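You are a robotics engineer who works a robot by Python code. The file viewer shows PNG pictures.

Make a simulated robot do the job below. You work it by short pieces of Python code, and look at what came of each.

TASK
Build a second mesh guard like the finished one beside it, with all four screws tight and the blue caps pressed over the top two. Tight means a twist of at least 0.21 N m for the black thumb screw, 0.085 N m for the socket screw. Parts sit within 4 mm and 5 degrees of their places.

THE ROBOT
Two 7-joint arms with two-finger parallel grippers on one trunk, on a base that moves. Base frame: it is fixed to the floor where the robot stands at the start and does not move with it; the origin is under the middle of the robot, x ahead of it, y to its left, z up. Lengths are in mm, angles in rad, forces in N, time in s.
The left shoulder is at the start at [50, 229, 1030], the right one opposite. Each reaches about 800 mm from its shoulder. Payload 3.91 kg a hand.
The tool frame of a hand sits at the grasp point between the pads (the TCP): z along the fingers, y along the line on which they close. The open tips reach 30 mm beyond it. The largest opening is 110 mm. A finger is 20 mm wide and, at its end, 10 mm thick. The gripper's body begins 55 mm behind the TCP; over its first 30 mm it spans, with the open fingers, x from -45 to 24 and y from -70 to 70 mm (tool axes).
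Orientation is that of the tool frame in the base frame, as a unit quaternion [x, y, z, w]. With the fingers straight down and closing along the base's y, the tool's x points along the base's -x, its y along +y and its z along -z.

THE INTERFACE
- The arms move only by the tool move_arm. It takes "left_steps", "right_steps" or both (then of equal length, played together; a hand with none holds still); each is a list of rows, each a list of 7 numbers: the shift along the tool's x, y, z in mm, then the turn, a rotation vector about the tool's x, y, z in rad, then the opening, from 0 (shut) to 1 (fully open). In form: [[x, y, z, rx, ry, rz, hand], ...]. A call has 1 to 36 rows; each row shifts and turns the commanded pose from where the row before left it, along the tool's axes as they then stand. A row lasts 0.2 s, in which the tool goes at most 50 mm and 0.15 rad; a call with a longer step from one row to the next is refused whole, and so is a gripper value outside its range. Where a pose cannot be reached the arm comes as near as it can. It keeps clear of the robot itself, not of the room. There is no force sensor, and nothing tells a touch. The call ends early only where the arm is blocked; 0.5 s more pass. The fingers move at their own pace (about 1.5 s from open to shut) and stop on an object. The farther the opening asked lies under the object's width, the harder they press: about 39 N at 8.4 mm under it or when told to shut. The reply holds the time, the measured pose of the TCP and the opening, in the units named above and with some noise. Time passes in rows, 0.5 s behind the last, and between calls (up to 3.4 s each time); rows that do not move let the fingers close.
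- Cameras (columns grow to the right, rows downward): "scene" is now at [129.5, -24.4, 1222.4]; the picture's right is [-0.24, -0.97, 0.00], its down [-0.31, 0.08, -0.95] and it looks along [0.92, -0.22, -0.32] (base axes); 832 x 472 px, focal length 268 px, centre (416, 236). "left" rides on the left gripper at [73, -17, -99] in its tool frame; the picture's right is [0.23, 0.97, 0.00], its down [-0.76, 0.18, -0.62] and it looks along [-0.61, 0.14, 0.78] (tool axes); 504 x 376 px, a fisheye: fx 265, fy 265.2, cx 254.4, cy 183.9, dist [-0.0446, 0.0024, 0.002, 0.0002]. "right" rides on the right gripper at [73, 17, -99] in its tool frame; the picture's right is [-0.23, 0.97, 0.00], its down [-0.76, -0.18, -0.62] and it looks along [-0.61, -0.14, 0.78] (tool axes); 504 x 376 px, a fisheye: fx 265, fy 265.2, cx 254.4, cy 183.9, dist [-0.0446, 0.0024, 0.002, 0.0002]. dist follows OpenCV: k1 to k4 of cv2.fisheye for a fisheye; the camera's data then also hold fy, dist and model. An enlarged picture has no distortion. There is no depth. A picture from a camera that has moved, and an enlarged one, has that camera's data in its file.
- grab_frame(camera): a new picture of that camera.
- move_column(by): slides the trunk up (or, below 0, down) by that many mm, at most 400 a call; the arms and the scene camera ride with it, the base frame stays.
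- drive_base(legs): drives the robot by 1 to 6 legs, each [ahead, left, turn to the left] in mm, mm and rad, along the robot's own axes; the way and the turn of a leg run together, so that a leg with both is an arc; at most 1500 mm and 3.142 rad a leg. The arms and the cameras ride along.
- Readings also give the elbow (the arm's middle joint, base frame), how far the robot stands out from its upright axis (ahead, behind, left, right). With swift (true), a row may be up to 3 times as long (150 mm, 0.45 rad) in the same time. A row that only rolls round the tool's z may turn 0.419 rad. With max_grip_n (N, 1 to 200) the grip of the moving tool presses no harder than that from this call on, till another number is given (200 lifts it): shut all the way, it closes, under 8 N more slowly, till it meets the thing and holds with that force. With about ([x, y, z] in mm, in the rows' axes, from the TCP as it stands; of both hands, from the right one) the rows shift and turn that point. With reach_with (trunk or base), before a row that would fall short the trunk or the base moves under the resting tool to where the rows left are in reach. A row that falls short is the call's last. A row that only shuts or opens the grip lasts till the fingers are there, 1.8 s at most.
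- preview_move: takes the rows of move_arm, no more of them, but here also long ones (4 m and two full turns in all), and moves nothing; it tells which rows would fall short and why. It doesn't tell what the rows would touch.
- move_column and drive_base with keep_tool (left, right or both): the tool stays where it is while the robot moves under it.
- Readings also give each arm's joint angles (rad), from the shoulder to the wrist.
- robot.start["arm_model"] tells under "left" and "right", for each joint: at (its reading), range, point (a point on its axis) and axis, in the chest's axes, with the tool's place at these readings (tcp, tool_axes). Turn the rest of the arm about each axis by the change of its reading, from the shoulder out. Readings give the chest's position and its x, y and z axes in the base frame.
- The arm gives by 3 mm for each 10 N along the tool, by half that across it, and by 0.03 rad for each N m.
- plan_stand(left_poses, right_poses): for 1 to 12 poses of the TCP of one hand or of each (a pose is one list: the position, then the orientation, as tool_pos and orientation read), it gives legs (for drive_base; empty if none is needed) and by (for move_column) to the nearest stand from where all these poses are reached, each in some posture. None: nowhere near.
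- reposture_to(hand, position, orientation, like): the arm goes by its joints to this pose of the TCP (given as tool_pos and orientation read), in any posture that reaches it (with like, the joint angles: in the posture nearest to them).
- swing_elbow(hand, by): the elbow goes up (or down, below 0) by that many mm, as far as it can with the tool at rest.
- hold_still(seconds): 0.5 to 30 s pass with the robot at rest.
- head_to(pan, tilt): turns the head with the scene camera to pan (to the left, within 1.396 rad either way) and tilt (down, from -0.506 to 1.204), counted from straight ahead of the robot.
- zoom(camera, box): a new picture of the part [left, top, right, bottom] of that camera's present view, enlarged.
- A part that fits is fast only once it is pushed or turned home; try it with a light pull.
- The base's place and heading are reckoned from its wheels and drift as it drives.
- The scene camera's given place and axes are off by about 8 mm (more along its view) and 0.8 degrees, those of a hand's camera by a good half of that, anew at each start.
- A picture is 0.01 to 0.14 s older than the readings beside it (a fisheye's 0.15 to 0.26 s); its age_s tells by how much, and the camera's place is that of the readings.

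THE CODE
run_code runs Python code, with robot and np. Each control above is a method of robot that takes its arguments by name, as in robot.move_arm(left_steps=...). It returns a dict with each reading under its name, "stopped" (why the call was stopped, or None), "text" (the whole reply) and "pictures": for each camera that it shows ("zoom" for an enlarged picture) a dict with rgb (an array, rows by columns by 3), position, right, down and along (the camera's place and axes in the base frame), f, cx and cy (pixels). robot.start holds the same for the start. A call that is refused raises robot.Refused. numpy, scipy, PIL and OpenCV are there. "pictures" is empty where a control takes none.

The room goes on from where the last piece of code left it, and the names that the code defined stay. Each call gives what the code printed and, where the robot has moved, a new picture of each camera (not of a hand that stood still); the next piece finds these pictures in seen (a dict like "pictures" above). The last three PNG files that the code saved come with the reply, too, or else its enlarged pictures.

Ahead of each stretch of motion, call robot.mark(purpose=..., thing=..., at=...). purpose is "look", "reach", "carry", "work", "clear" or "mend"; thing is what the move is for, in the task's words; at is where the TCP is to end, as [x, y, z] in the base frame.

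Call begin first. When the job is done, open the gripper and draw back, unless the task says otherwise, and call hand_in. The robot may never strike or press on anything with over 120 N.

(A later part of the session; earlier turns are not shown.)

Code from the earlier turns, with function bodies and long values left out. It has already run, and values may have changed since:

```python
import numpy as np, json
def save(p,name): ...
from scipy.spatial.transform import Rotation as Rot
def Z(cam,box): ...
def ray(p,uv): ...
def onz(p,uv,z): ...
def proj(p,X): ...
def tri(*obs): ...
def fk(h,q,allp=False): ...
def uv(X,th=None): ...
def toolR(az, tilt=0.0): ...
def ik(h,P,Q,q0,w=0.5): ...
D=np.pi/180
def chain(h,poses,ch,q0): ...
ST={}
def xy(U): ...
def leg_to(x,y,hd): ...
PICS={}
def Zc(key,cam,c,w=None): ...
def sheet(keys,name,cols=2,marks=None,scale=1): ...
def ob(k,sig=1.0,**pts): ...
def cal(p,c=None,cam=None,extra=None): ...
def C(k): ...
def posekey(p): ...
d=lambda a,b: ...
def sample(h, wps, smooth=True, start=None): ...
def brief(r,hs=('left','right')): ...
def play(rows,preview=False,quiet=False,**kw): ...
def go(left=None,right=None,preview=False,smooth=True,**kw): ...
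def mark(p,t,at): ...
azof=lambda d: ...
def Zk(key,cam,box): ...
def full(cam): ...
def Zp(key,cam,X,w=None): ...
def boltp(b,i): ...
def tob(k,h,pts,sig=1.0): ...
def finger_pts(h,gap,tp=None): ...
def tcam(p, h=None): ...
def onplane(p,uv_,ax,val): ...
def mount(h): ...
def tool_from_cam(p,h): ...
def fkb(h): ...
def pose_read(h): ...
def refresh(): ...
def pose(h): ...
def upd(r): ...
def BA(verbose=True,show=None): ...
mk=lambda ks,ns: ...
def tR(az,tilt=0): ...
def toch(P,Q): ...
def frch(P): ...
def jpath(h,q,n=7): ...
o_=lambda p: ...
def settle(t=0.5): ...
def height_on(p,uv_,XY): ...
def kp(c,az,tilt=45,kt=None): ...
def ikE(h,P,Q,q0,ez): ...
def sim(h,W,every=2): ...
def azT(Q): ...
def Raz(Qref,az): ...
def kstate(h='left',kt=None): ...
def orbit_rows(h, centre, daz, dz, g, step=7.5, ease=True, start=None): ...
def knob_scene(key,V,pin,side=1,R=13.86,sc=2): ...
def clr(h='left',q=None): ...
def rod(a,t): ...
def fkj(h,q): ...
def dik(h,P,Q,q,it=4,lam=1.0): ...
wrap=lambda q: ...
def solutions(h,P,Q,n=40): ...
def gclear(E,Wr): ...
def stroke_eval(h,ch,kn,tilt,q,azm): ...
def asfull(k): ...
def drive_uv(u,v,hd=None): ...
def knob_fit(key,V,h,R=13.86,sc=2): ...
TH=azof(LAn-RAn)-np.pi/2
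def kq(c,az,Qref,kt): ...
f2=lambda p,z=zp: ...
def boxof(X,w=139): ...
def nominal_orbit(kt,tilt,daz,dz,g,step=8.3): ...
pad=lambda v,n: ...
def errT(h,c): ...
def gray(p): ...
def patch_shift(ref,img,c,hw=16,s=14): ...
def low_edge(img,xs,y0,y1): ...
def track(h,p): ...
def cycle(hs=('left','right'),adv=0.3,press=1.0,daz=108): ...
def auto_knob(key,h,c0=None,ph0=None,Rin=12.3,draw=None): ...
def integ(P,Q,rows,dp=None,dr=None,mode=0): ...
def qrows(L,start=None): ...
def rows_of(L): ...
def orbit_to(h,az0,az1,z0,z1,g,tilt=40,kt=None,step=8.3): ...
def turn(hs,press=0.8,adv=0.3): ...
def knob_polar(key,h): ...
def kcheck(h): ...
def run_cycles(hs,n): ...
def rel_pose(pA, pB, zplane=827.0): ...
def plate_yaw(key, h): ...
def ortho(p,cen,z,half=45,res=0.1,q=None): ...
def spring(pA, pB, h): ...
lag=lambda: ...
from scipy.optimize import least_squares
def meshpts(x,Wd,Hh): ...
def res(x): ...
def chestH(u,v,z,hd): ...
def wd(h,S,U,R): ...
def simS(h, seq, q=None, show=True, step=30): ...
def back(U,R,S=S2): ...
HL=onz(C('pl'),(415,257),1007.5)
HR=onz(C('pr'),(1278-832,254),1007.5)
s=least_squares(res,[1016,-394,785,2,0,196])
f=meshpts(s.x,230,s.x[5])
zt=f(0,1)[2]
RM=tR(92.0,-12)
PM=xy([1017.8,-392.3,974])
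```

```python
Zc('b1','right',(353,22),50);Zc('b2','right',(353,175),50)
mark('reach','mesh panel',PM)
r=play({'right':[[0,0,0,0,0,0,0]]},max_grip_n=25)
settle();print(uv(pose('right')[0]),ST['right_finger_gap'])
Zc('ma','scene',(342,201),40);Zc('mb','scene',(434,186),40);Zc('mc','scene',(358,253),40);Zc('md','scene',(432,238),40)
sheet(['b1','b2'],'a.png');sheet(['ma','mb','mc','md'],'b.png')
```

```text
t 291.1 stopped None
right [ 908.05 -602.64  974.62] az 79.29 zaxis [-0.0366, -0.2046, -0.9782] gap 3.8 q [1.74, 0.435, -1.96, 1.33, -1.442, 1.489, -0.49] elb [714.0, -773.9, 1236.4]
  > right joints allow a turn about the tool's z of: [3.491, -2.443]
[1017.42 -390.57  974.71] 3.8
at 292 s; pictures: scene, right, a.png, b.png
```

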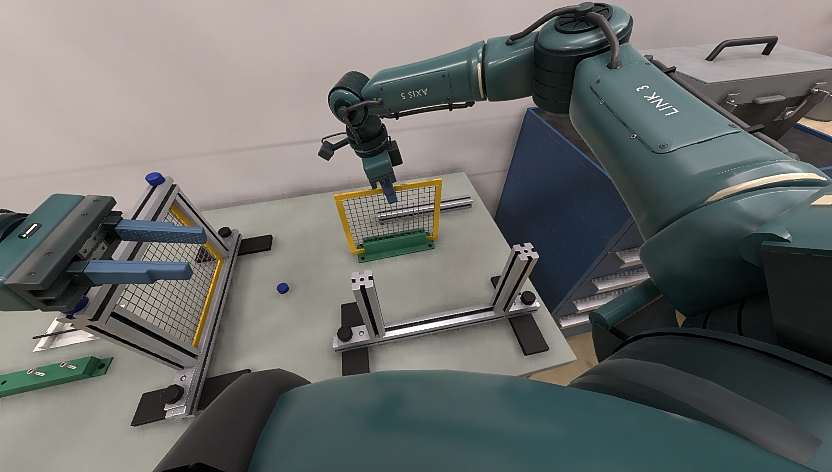

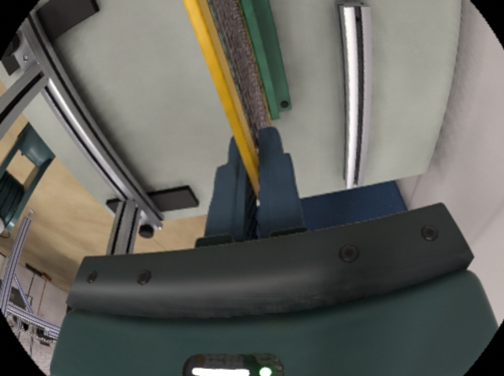

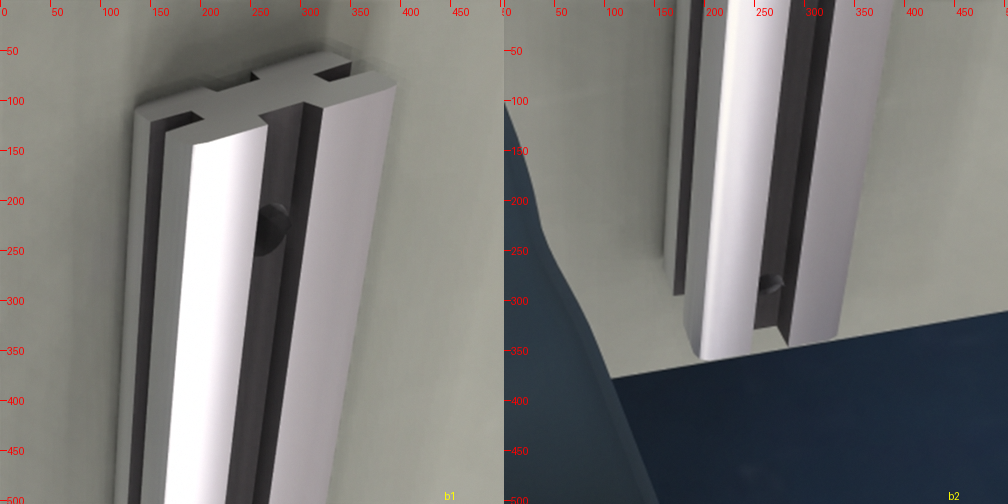

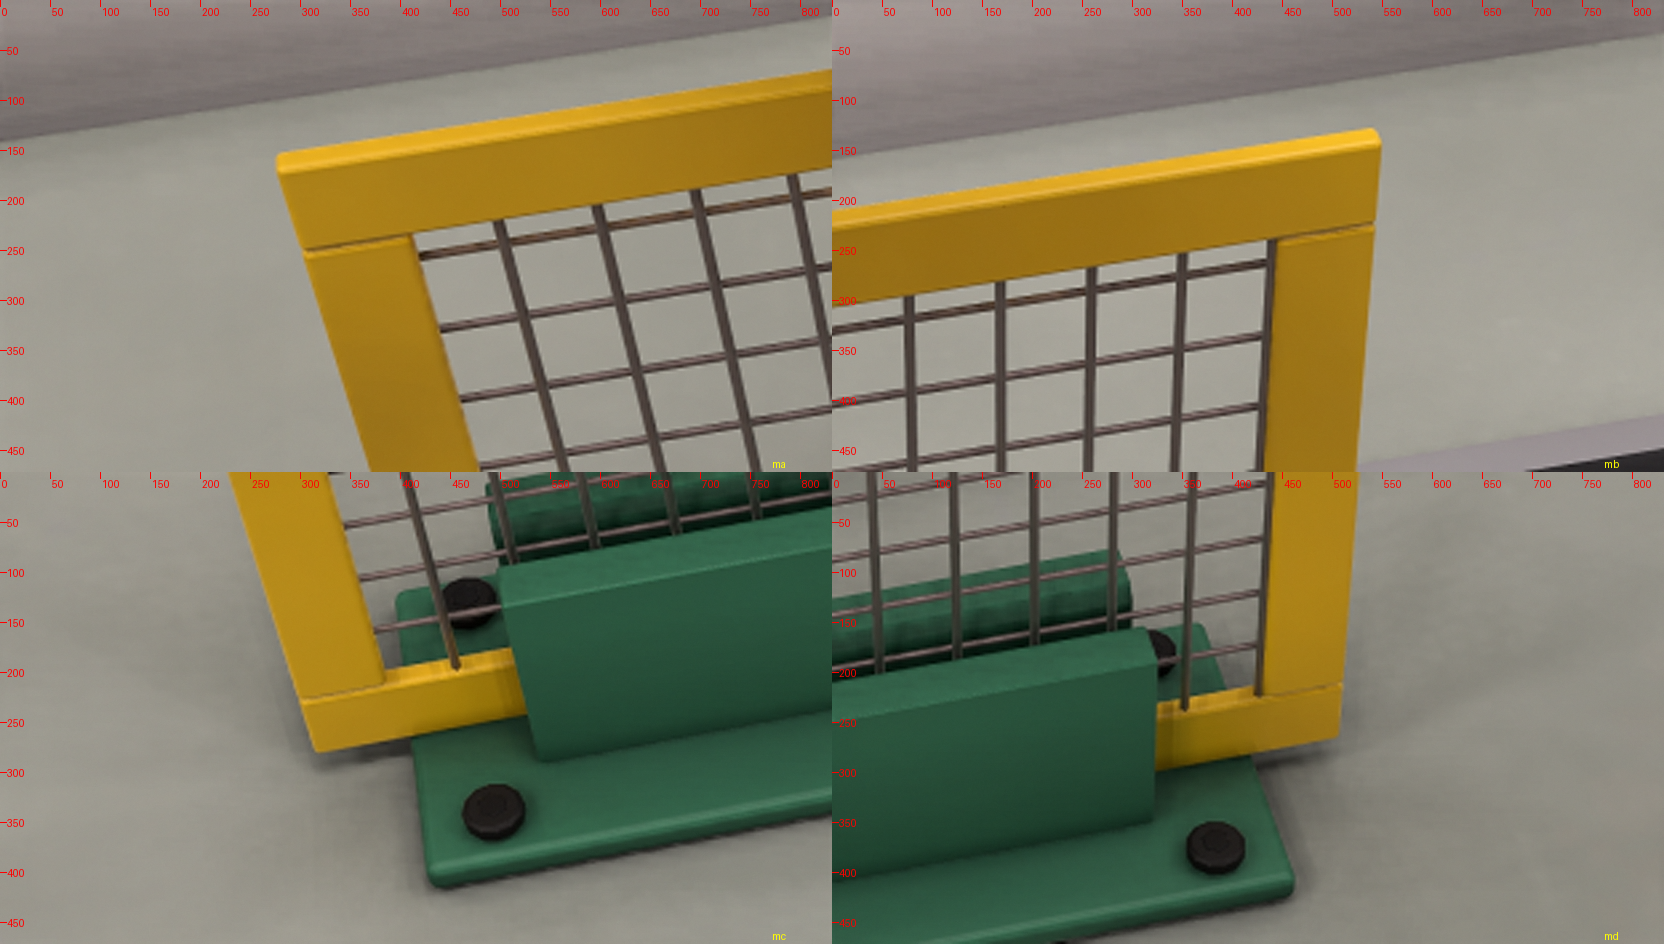

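```python
obsM=[('ma',(277.5,175),(1,1)),('mb',(1381.5-832,145),(-1,1)),('mc',(316,753.5-472),(1,0)),('md',(1338-832,737-472),(-1,0))]
s=least_squares(res,[1016,-394,785,2,0,196]);print(s.x,s.fun)
MX=s.x
Rm=Rot.from_euler('ZY',[TH+MX[3]*D,MX[4]*D]).as_matrix();Pm=xy(MX[:3])+Rm@[2.5,0,0]   # bottom centre
P,Q=pose('right');MT=(Q.T@(Pm-P),Q.T@Rm);print(MT)
def mesh_tool(U,yaw=0):
    Rw=Rot.from_euler('Z',TH+yaw*D).as_matrix();Q=Rw@MT[1].T;return xy(U)-Q@MT[0],Q
Pa,Qa=mesh_tool([784.5,-449.5,1018]);print(uv(Pa),Qa[:,2])
W=[dict(p=P+[0,0,55],v=22),dict(p=xy([960,-410,1130])),dict(p=xy([860,-440,uv(Pa)[2]+12]),R=Qa),dict(p=Pa+[0,0,10],v=35),dict(p=Pa,v=10)]
sim('right',W);go(right=W,preview=True)
# bar seen from the right hand
for k,px,z in (('b1',(193,144),810.5),('b1',(395,86),810.5),('b1',(269,230),804.5),('b2',(702-504,360),810.5),('b2',(838-504,336),810.5),('b2',(768-504,284),804.5)): print(k,uv(onz(C(k),px,z)))
```

```text
[1016.97 -391.6   784.39    2.01   -0.36  196.63] [-0.9  -0.08 -0.4   0.33  1.15  0.03  0.5  -0.34]
(array([ 38.58,   1.51, 186.36]), array([[ 0.  ,  0.98, -0.21],
       [ 1.  , -0.  , -0.  ],
       [-0.  , -0.21, -0.98]]))
[ 783.66 -448.49 1208.31] [-0.05 -0.2  -0.98]
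0.0 [ 1.74  0.44 -1.96  1.33 -1.44  1.49 -0.49] elb [ 866. -601. 1235.] wr [1016. -351. 1161.] tcp [1017. -391.  975.]
0.0 [ 1.8   0.44 -1.94  1.34 -1.41  1.55 -0.5 ] elb [ 863. -604. 1253.] wr [1016. -351. 1197.] tcp [1017. -391. 1011.]
0.0 [ 1.9   0.49 -1.9   1.43 -1.36  1.63 -0.46] elb [ 854. -621. 1279.] wr [ 996. -358. 1249.] tcp [ 998. -397. 1063.]
0.0 [ 2.03  0.57 -1.85  1.58 -1.26  1.75 -0.39] elb [ 837. -646. 1311.] wr [ 957. -371. 1313.] tcp [ 959. -410. 1127.]
0.0 [ 2.15  0.64 -1.8   1.73 -1.15  1.83 -0.28] elb [ 817. -670. 1334.] wr [ 909. -386. 1361.] tcp [ 910. -425. 1175.]
0.0 [ 2.26  0.69 -1.74  1.85 -1.02  1.9  -0.17] elb [ 797. -689. 1352.] wr [ 860. -399. 1400.] tcp [ 860. -439. 1215.]
0.0 [ 2.33  0.72 -1.71  2.   -0.91  1.89 -0.03] elb [ 784. -703. 1361.] wr [ 810. -406. 1405.] tcp [ 809. -446. 1219.]
0.0 [ 2.35  0.74 -1.69  2.09 -0.86  1.85  0.04] elb [ 780. -708. 1362.] wr [ 784. -409. 1397.] tcp [ 784. -448. 1211.]
0.0 [ 2.34  0.74 -1.7   2.1  -0.87  1.85  0.04] elb [ 780. -708. 1361.] wr [ 784. -409. 1394.] tcp [ 784. -448. 1208.]
15 rows: every row is in reach
b1 [1115.97 -359.11  810.5 ]
b1 [1144.07 -358.35  810.5 ]
b1 [1131.43 -373.99  804.5 ]
b2 [1126.3  -638.51  810.5 ]
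b2 [1154.25 -637.32  810.5 ]
b2 [1140.15 -623.62  804.5 ]
at 292 s; pictures: scene
```

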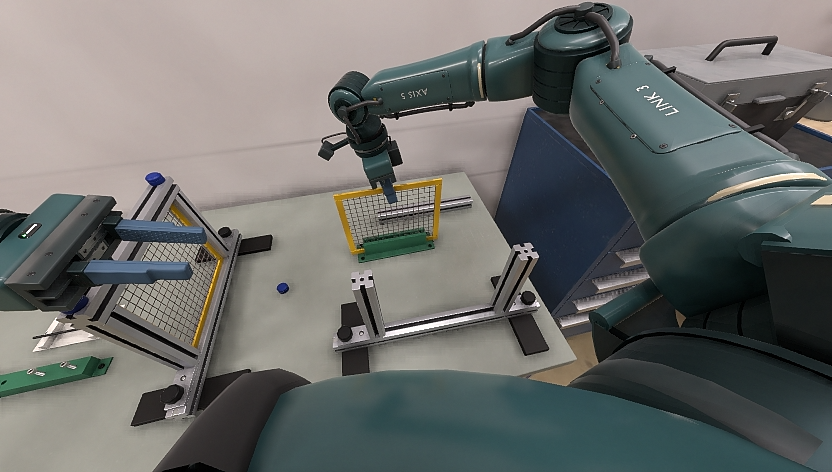

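```python
mark('carry','mesh panel',Pa)
r=go(right=W);settle();print(uv(pose('right')[0]))
Zp('pl','scene',xy([784.5,-332,1013]),50);Zp('pr','scene',xy([784.5,-567,1013]),50)
Zp('l1','left',xy([784.5,-332,1013]),50);Zp('l2','left',xy([784.5,-567,1013]),50);Zp('r1','right',xy([784.5,-567,1013]),50)
sheet(['pl','pr'],'a.png');sheet(['l1','l2','r1'],'b.png',cols=3)
```

```text
t 295.1 stopped None
right [ 668.17 -608.84 1209.27] az 77.22 zaxis [-0.0518, -0.2004, -0.9783] gap 3.8 q [2.459, 0.724, -1.827, 2.091, -0.833, 1.784, -0.026] elb [592.2, -857.9, 1383.5]
  > right joints allow a turn about the tool's z of: [3.316, -3.142]
[ 784.52 -448.9  1208.81]
at 296 s; pictures: scene, right, a.png, b.png
```

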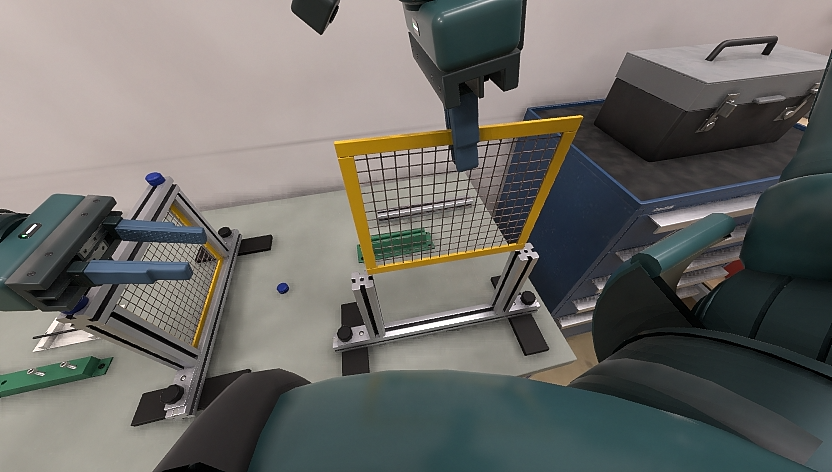

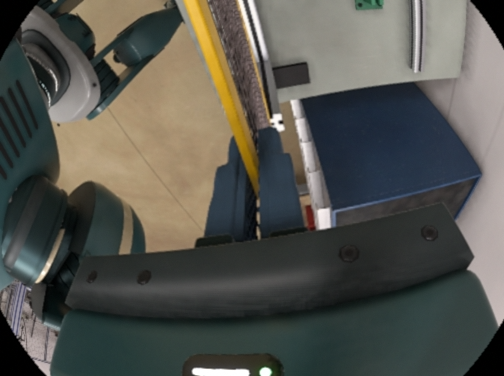

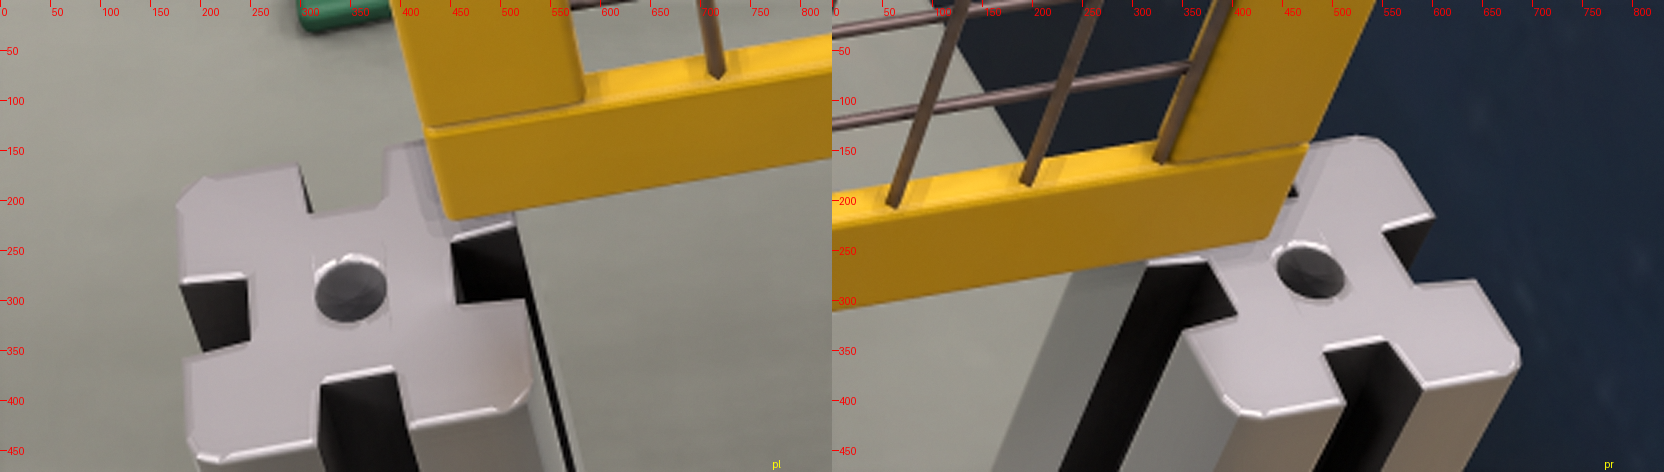

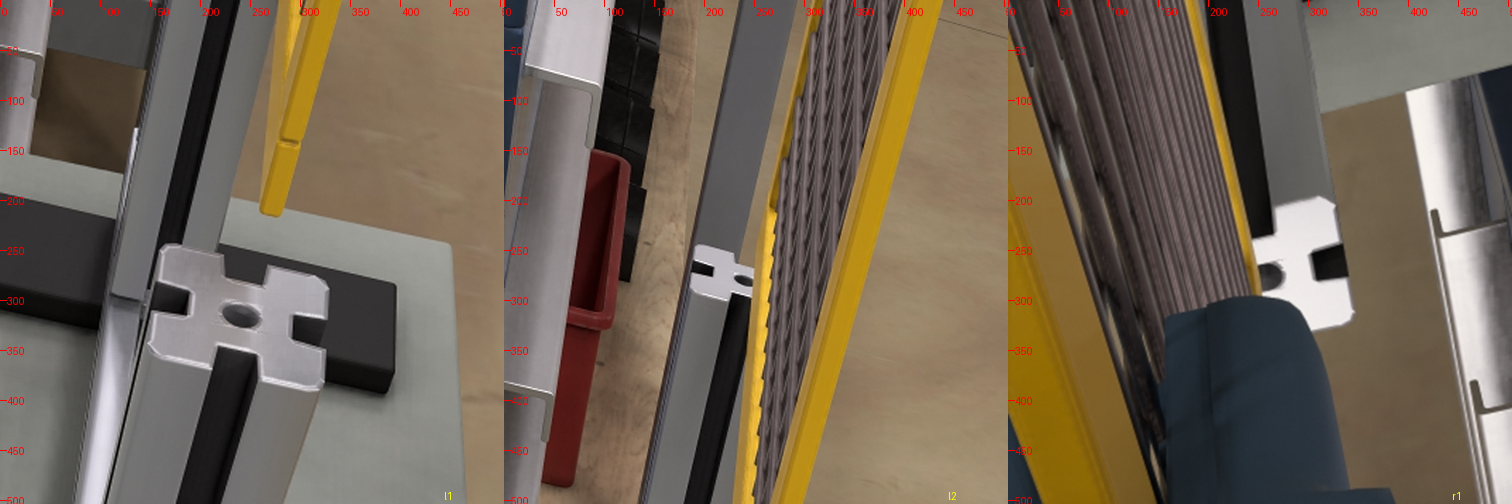

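```python
def fixcam(k,px,X):
    # rotate camera slightly so that px points at X
    p=dict(C(k));o,d=ray(p,px);t=(X-o)/np.linalg.norm(X-o);ax=np.cross(d,t);Rr=Rot.from_rotvec(ax).as_matrix()
    return lambda q:(o,Rr@ray(p,q)[1])
def tri2(*rs):
    A=np.zeros((3,3));b=np.zeros(3)
    for o,d in rs: M=np.eye(3)-np.outer(d,d);A+=M;b+=M@o
    X=np.linalg.solve(A,b);return X,[round(float(np.linalg.norm(np.cross(X-o,d))),2) for o,d in rs]
def rz(r,z): o,d=r;return o+d*(z-o[2])/d[2]
HL=xy([784.5,-324.5,1007.5]);HR=xy([784.5,-574.5,1007.5])
sl=fixcam('pl',(351,290),HL);sr=fixcam('pr',(1310-832,272),HR);ll=fixcam('l1',(240,315),HL);lr=fixcam('l2',(743-504,280),HR);rr=fixcam('r1',(1271-1008,277),HR)
X,e=tri2(sl((450,220)),ll((281.5,216)));print('front left',uv(X),e)
print('back left',uv(rz(ll((260.5,213)),X[2])))
print('front right',uv(rz(sr((1268-832,238)),X[2])))
print('right cam, lower back edge',[uv(rz(rr(p),X[2])) for p in ((1262-1008,294),(1225-1008,140),(1193-1008,0))])
print('left cam, back edge near right', uv(rz(lr((769-504,200)),X[2]+14)))
print('cams',uv(ray(C('l1'),(0,0))[0]),uv(ray(C('r1'),(0,0))[0]),uv(ray(C('pl'),(0,0))[0]))
Zc('ma','scene',(340,148),40);Zc('mb','scene',(578,122),40);sheet(['ma','mb'],'a.png')
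```

```text
front left [ 781.1  -334.89 1020.56] [0.04, 0.04]
back left [ 784.65 -334.34 1020.56]
front right [ 780.25 -564.07 1020.56]
right cam, lower back edge [array([ 783.07, -567.69, 1020.56]), array([ 782.91, -535.52, 1020.56]), array([ 783.02, -510.15, 1020.56])]
left cam, back edge near right [ 783.88 -553.83 1034.56]
cams [ 815.79  -58.68 1209.06] [ 801.09 -358.95 1288.62] [ 567.5  -363.77 1332.2 ]
at 296 s; pictures: a.png
```

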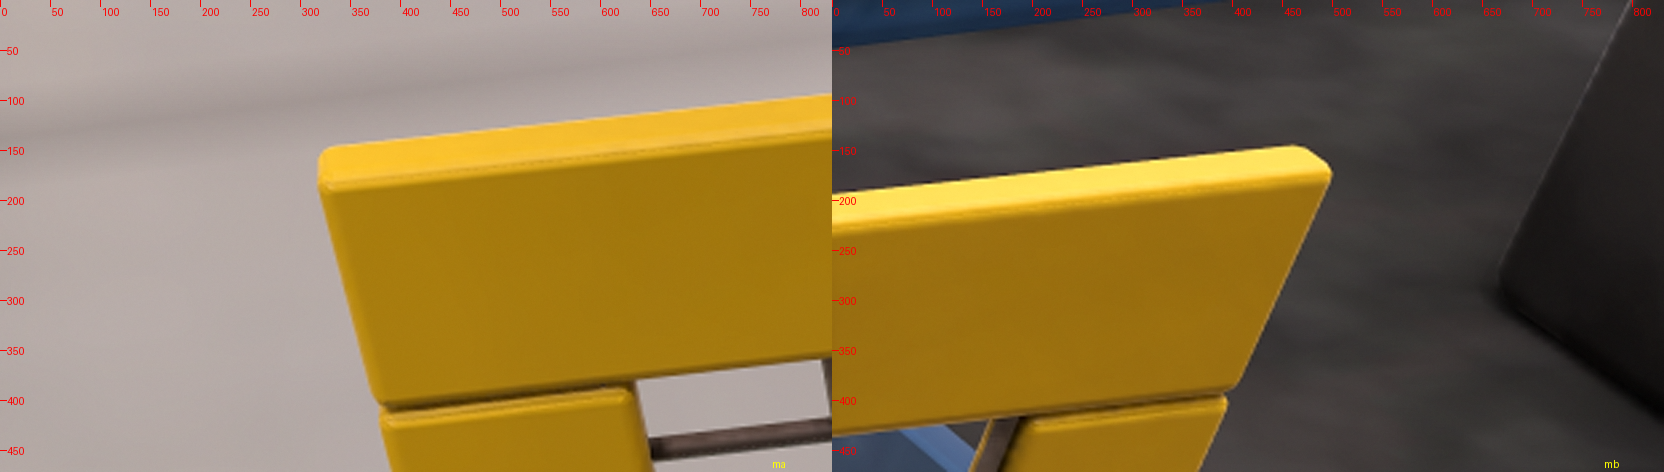

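```python
def rayerr(r,X): o,d=r;v=X-o;return v-d*(v@d)
def lineerr(r,A,B):
    o,d=r;n=np.cross(d,B-A);n/=np.linalg.norm(n);return [(A-o)@n]
def mp(x):
    Rm=Rot.from_euler('ZYX',[TH+x[3]*D,x[4]*D,x[5]*D]).as_matrix()
    return lambda a,s,t: xy(x[:3])+Rm@np.array([a*x[8]/2,s*x[6]/2,t*x[7]])
def res2(x):
    f=mp(x)
    return np.concatenate([rayerr(sl((450,220)),f(-1,1,0)),rayerr(sr((436,238)),f(-1,-1,0)),
      .5*rayerr(ray(C('ma'),(320,186)),f(-1,1,1)),.5*rayerr(ray(C('mb'),(500,173)),f(-1,-1,1)),
      rayerr(ll((281.5,216)),f(-1,1,0)),rayerr(ll((260.5,213)),f(1,1,0)),lineerr(ll((334,0)),f(-1,1,0),f(-1,1,1)),
      lineerr(lr((942-504,0)),f(-1,1,0),f(-1,1,1)),lineerr(lr((797-504,503)),f(-1,1,0),f(-1,1,1)),
      lineerr(rr((254,294)),f(1,1,0),f(1,-1,0)),lineerr(rr((185,0)),f(1,1,0),f(1,-1,0)),[.3*(x[7]-196),.3*(x[6]-229.6)]])
s=least_squares(res2,[783,-449.5,1020,0,0,0,229.5,196,4]);print(s.x);print(s.fun)
f=mp(s.x);print([uv(f(0,a,b)) for a in(1,-1) for b in (0,1)])
print(uv(pose('right')[0]),(Rot.from_matrix(Rot.from_euler('Z',-TH).as_matrix()@pose('right')[1]@MT[1]).as_euler('ZYX')/D))
```

```text
[ 782.29 -449.56 1020.37   -0.36    0.4    -0.05  229.17  195.89    2.8 ]
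[ 0.15 -0.13  0.11 -0.11 -0.01 -0.05  0.03  0.14  0.03 -0.   -0.   -0.01  0.54 -0.07 -0.17 -0.18 -0.01  0.1   0.6  -0.37  0.39  0.12 -0.3  -0.03 -0.13]
[array([ 783.  , -334.97, 1020.27]), array([ 784.36, -334.81, 1216.15]), array([ 781.57, -564.14, 1020.47]), array([ 782.93, -563.97, 1216.35])]
[ 784.52 -448.9  1208.81] [-0.04  0.16  0.03]
at 296 s; pictures: none, as the robot has not moved
```

```python
def corr(h,Pobj,dU,eul):
    # rigid correction about the world point Pobj: shift dU (table frame), rotation eul (yaw, about v, about u) in deg
    Rt=Rot.from_euler('Z',TH).as_matrix();Rr=Rt@Rot.from_euler('ZYX',np.array(eul)*D).as_matrix()@Rt.T
    P,Q=pose(h);return Pobj+Rr@(P-Pobj)+Rt@np.array(dU),Rr@Q
Pb,Qb=corr('right',xy(s.x[:3]),[2.15,0.05,-10],[0.33,-0.3,0.03])
mark('carry','mesh panel',Pb)
r=go(right=[dict(p=Pb,R=Qb,n=3)],smooth=False);settle();print(uv(pose('right')[0]))
Zp('pl','scene',xy([784.5,-332,1010]),40);Zp('pr','scene',xy([784.5,-567,1010]),40)
Zp('l1','left',xy([784.5,-332,1010]),40);Zp('l2','left',xy([784.5,-567,1010]),40);Zp('r1','right',xy([784.5,-567,1010]),40)
sheet(['pl','pr'],'a.png');sheet(['l1','l2','r1'],'b.png',cols=3)
```

```text
t 296.5 stopped None
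right [ 669.98 -609.13 1198.67] az 77.74 zaxis [-0.0483, -0.2027, -0.9781] gap 3.8 q [2.44, 0.731, -1.834, 2.112, -0.855, 1.765, -0.026] elb [591.0, -860.0, 1377.9]
  > right joints allow a turn about the tool's z of: [3.316, -3.142]
[ 786.55 -448.79 1198.66]
at 297 s; pictures: scene, right, a.png, b.png
```

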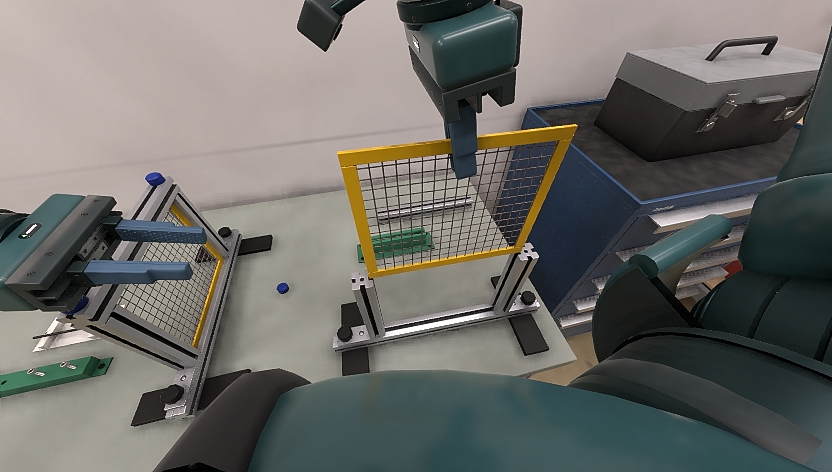

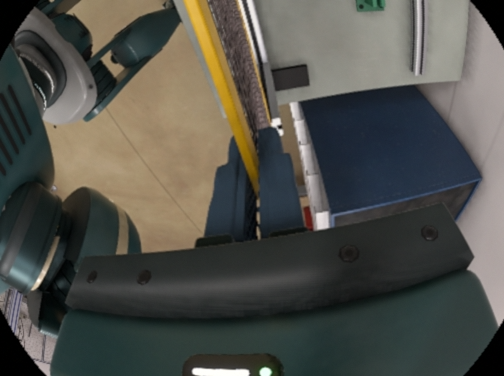

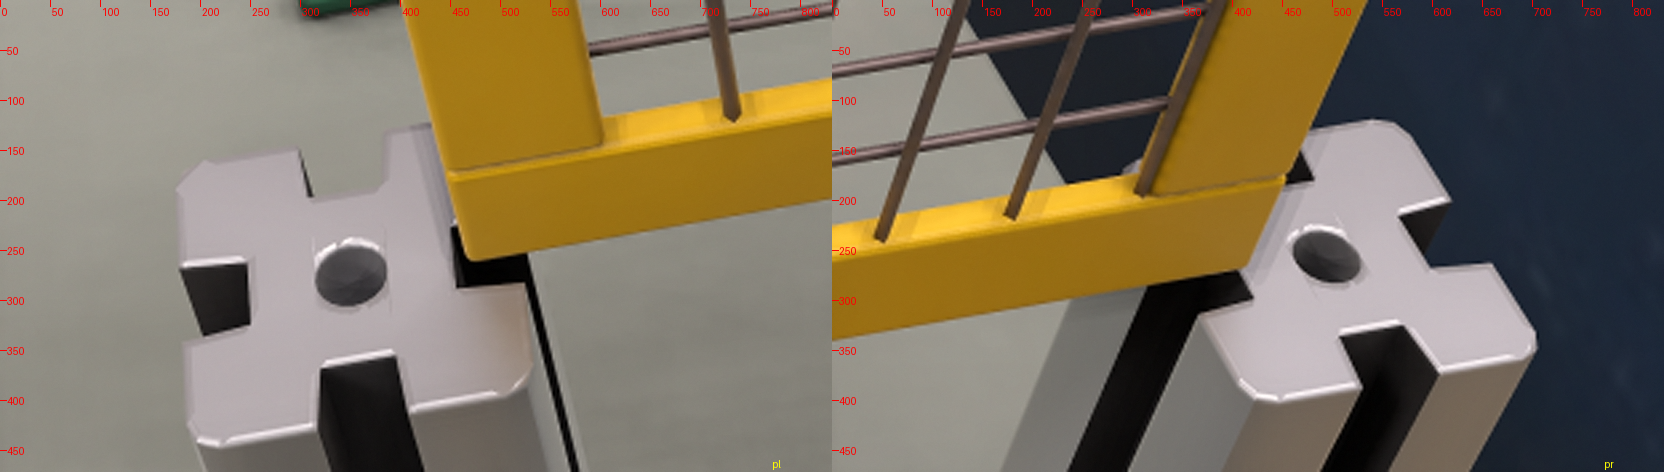

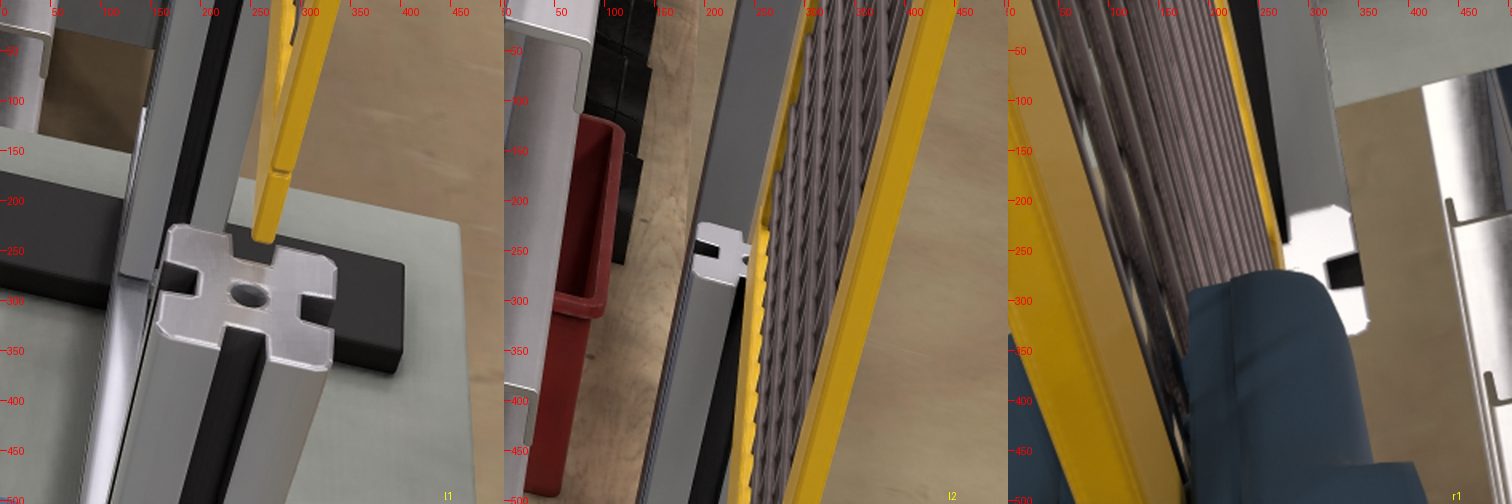

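```python
sl=fixcam('pl',(351,274),HL);sr=fixcam('pr',(1326-832,256),HR);ll=fixcam('l1',(249,296),HL)
X,e=tri2(sl((469,261)),ll((272.5,243)));print('front left',uv(X),e)
print('back left',uv(rz(ll((251.5,240)),X[2])))
print('front right',uv(rz(sr((1246-832,266)),X[2])))
print('slot L',uv(rz(sl((457,290)),1007.5)),uv(rz(sl((451,224)),1007.5)),'slot R',uv(rz(sr((1253-832,298)),1007.5)))
```

```text
front left [ 781.7  -335.24 1010.79] [0.14, 0.14]
back left [ 785.46 -334.9  1010.79]
front right [ 782.71 -564.45 1010.79]
slot L [ 780.95 -333.61 1007.5 ] [ 787.96 -333.62 1007.5 ] slot R [ 781.2  -565.43 1007.5 ]
at 297 s; pictures: none, as the robot has not moved
```

```python
P,Q=pose('right');d=xy([0.55,0.2,0])
mark('carry','mesh panel',P+d+[0,0,-20])
r=go(right=[dict(p=P+d+[0,0,-1.5],n=1),dict(p=P+d+[0,0,-8],n=2),dict(p=P+d+[0,0,-16],n=1)],smooth=False);settle();print(uv(P),uv(pose('right')[0]))
Zp('pl','scene',xy([784.5,-332,1010]),40);Zp('pr','scene',xy([784.5,-567,1010]),40)
Zp('l1','left',xy([784.5,-332,1010]),40)
sheet(['pl','pr','l1'],'a.png')
```

```text
t 298.2 stopped None
right [ 669.23 -610.12 1182.32] az 77.76 zaxis [-0.0504, -0.2012, -0.9783] gap 3.8 q [2.412, 0.738, -1.848, 2.145, -0.89, 1.733, -0.012] elb [593.9, -859.4, 1366.6]
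  > right joints allow a turn about the tool's z of: [3.316, -3.142]
[ 786.55 -448.79 1198.66] [ 786.   -449.93 1182.13]
at 299 s; pictures: scene, right, a.png
```

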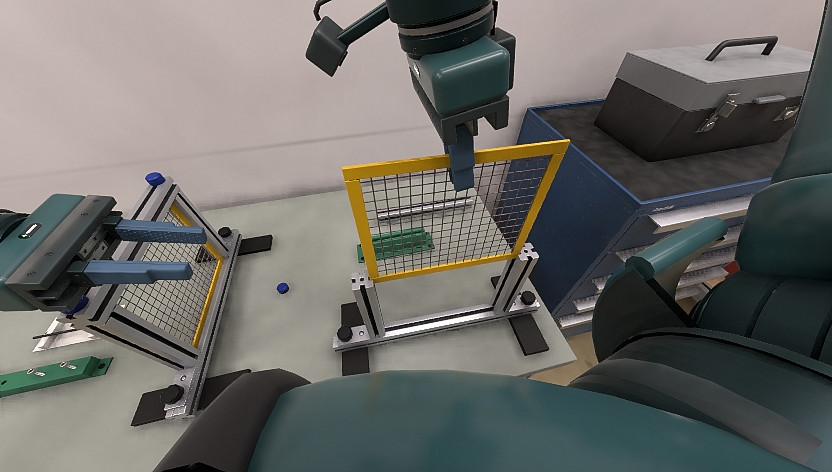

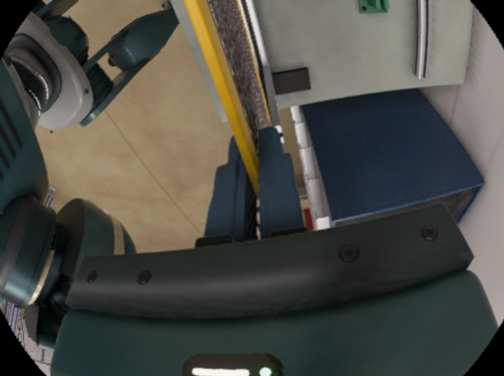

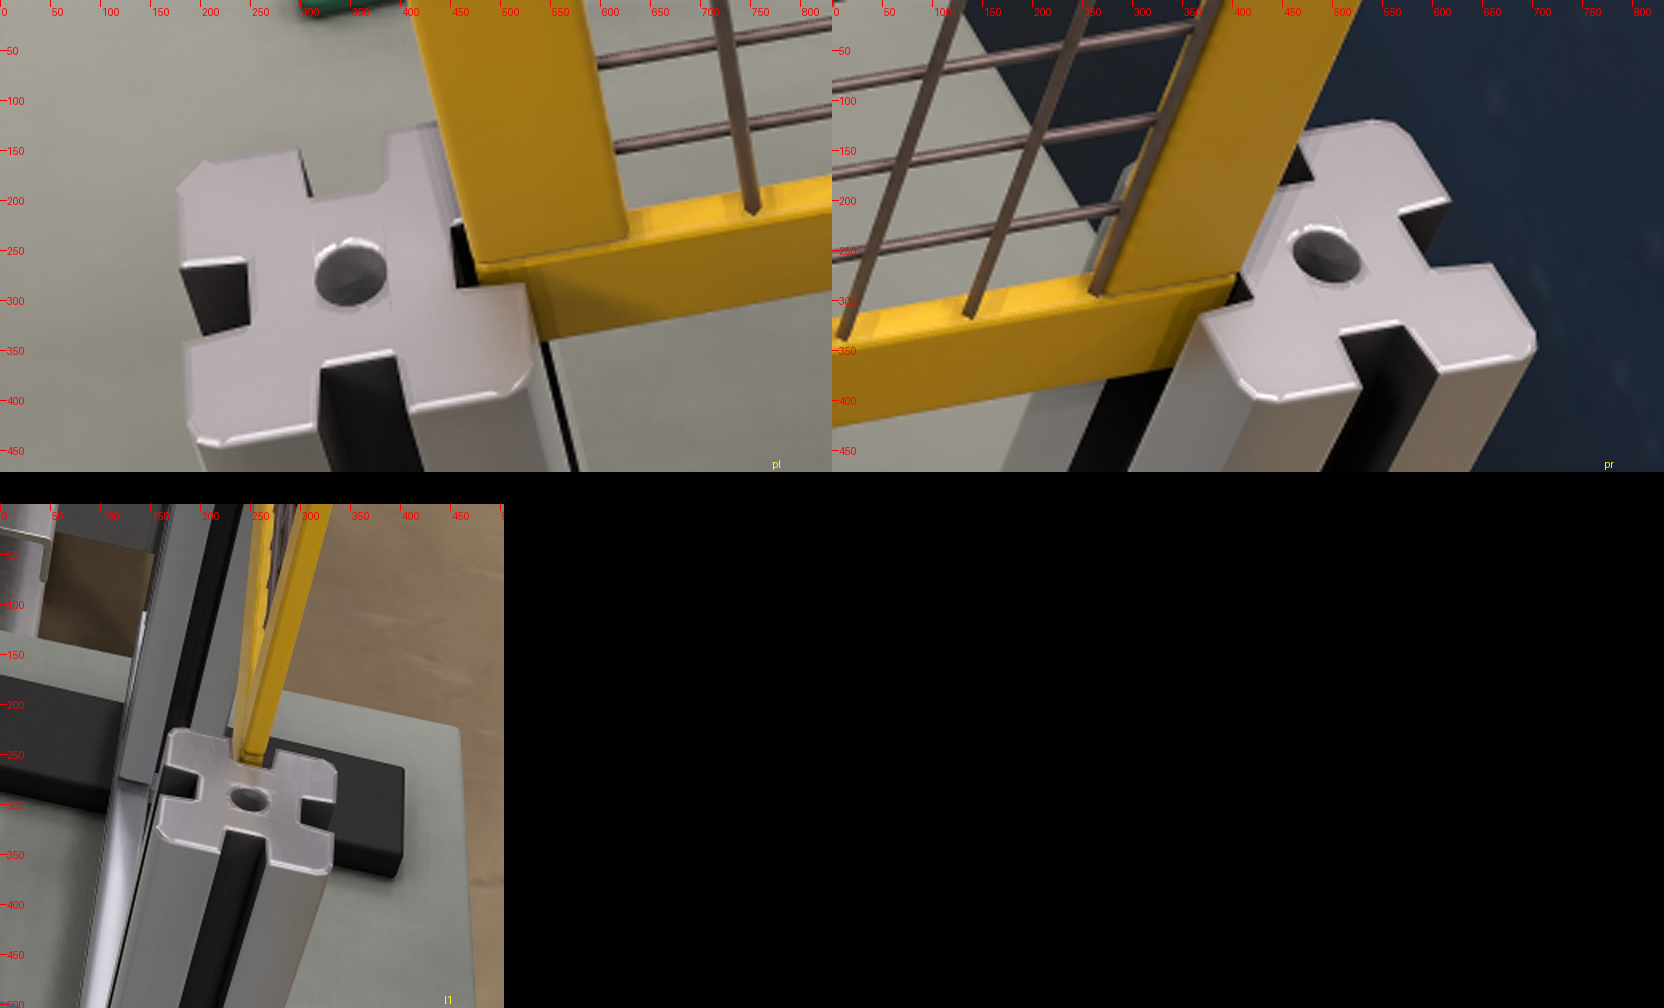

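```python
P,Q=pose('right');W=[dict(p=P+[0,0,-168],v=18)]
go(right=W,preview=True)
mark('carry','mesh panel',W[0]['p'])
r=go(right=W);settle();print(uv(P),uv(pose('right')[0]))
Zp('pl','scene',xy([784.5,-332,1010]),40);Zp('pr','scene',xy([784.5,-567,1010]),40)
Zp('ma','scene',xy([784.5,-355,825]),40);Zp('mb','scene',xy([784.5,-545,825]),40)
sheet(['pl','pr','ma','mb'],'a.png')
```

```text
11 rows: every row is in reach
t 301.3 stopped None
right [ 670.66 -610.11 1014.59] az 77.59 zaxis [-0.0502, -0.2023, -0.978] gap 3.8 q [2.114, 0.689, -2.117, 2.337, -1.335, 1.372, 0.168] elb [653.0, -847.8, 1312.6]
  > right joints allow a turn about the tool's z of: [2.967, -3.142]
[ 786.   -449.93 1182.13] [ 787.45 -449.49 1014.59]
at 302 s; pictures: scene, right, a.png
```

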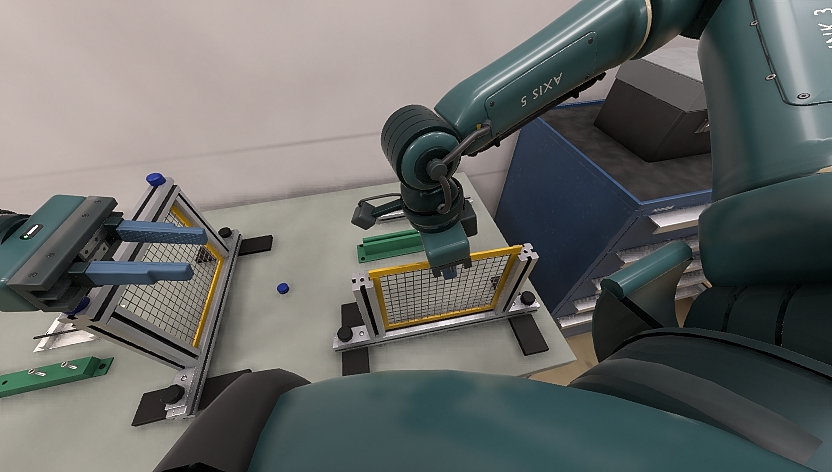

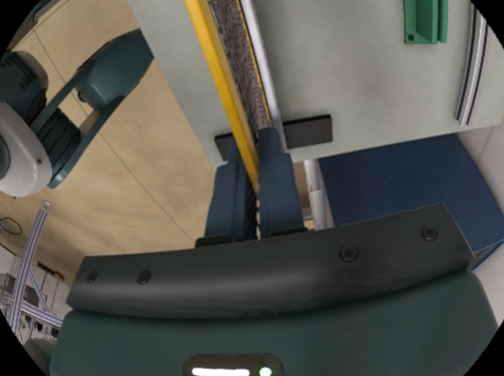

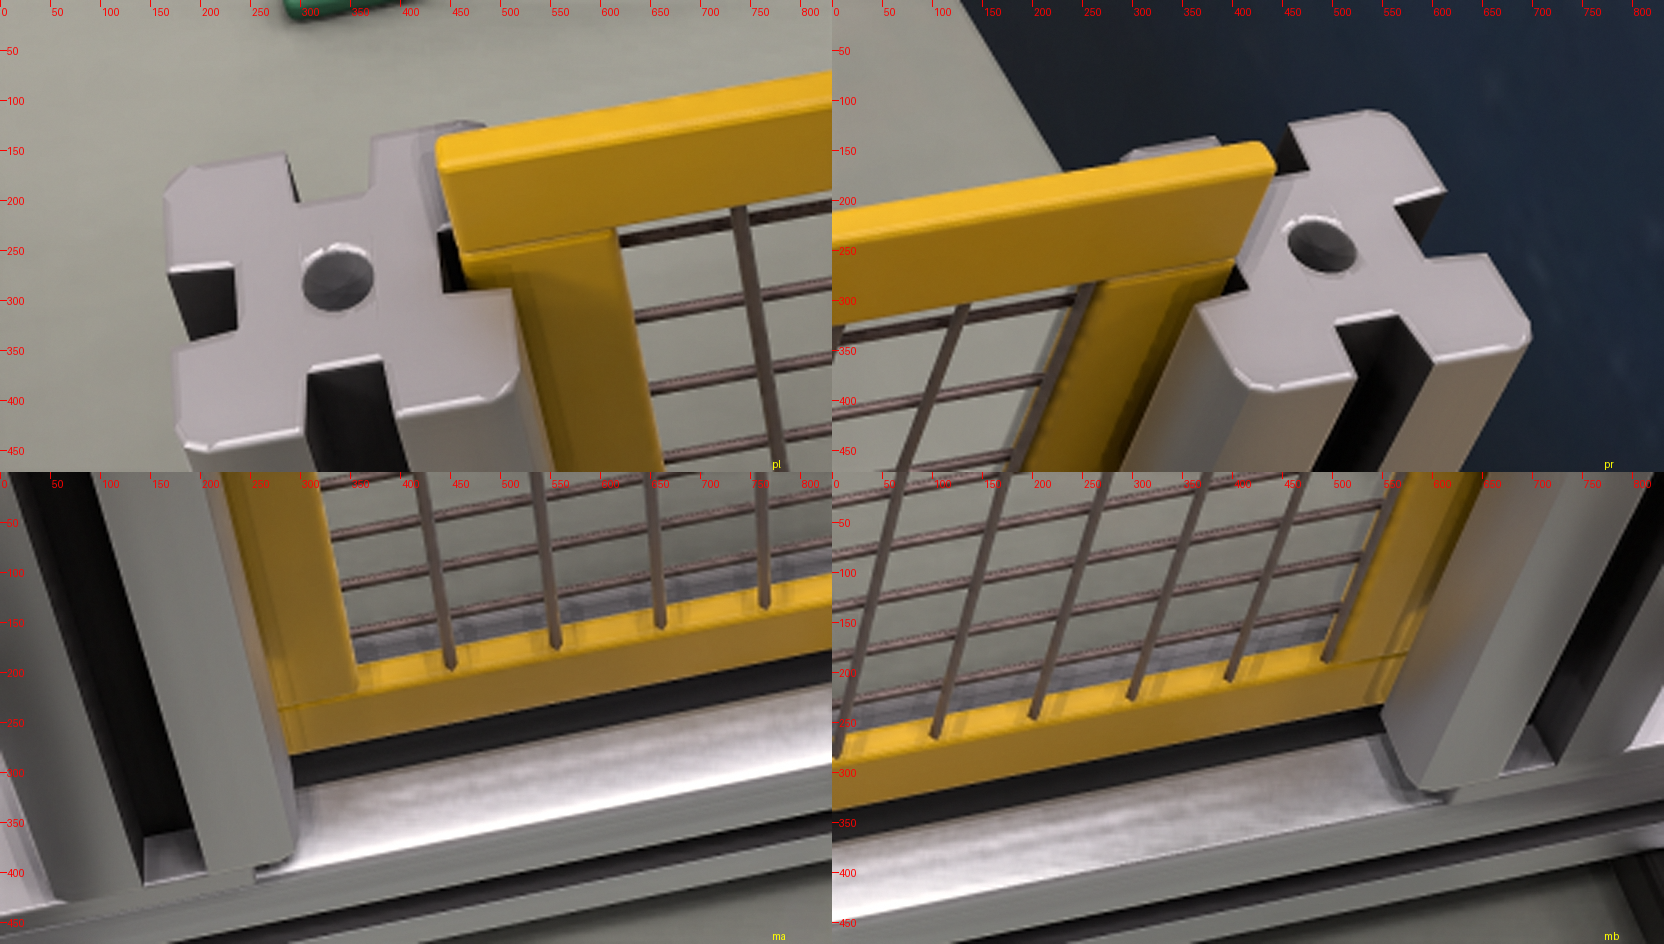

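```python
P,Q=pose('right');mark('work','mesh panel',P+[0,0,-13])
r=go(right=[dict(p=P+[0,0,-13],n=3)],smooth=False);settle();print(uv(P),uv(pose('right')[0]))
Zp('pl','scene',xy([784.5,-332,1010]),40);Zp('pr','scene',xy([784.5,-567,1010]),40)
Zp('ma','scene',xy([784.5,-355,825]),40);Zp('mb','scene',xy([784.5,-545,825]),40)
sheet(['pl','pr','ma','mb'],'a.png')
```

```text
t 302.7 stopped None
right [ 670.5  -610.52 1004.38] az 77.64 zaxis [-0.0503, -0.2033, -0.9778] gap 3.8 q [2.087, 0.682, -2.131, 2.335, -1.368, 1.354, 0.18] elb [652.8, -845.8, 1310.5]
  > right joints allow a turn about the tool's z of: [2.967, -3.142]
[ 787.45 -449.49 1014.59] [ 787.3  -449.94 1004.38]
at 303 s; pictures: scene, right, a.png
```

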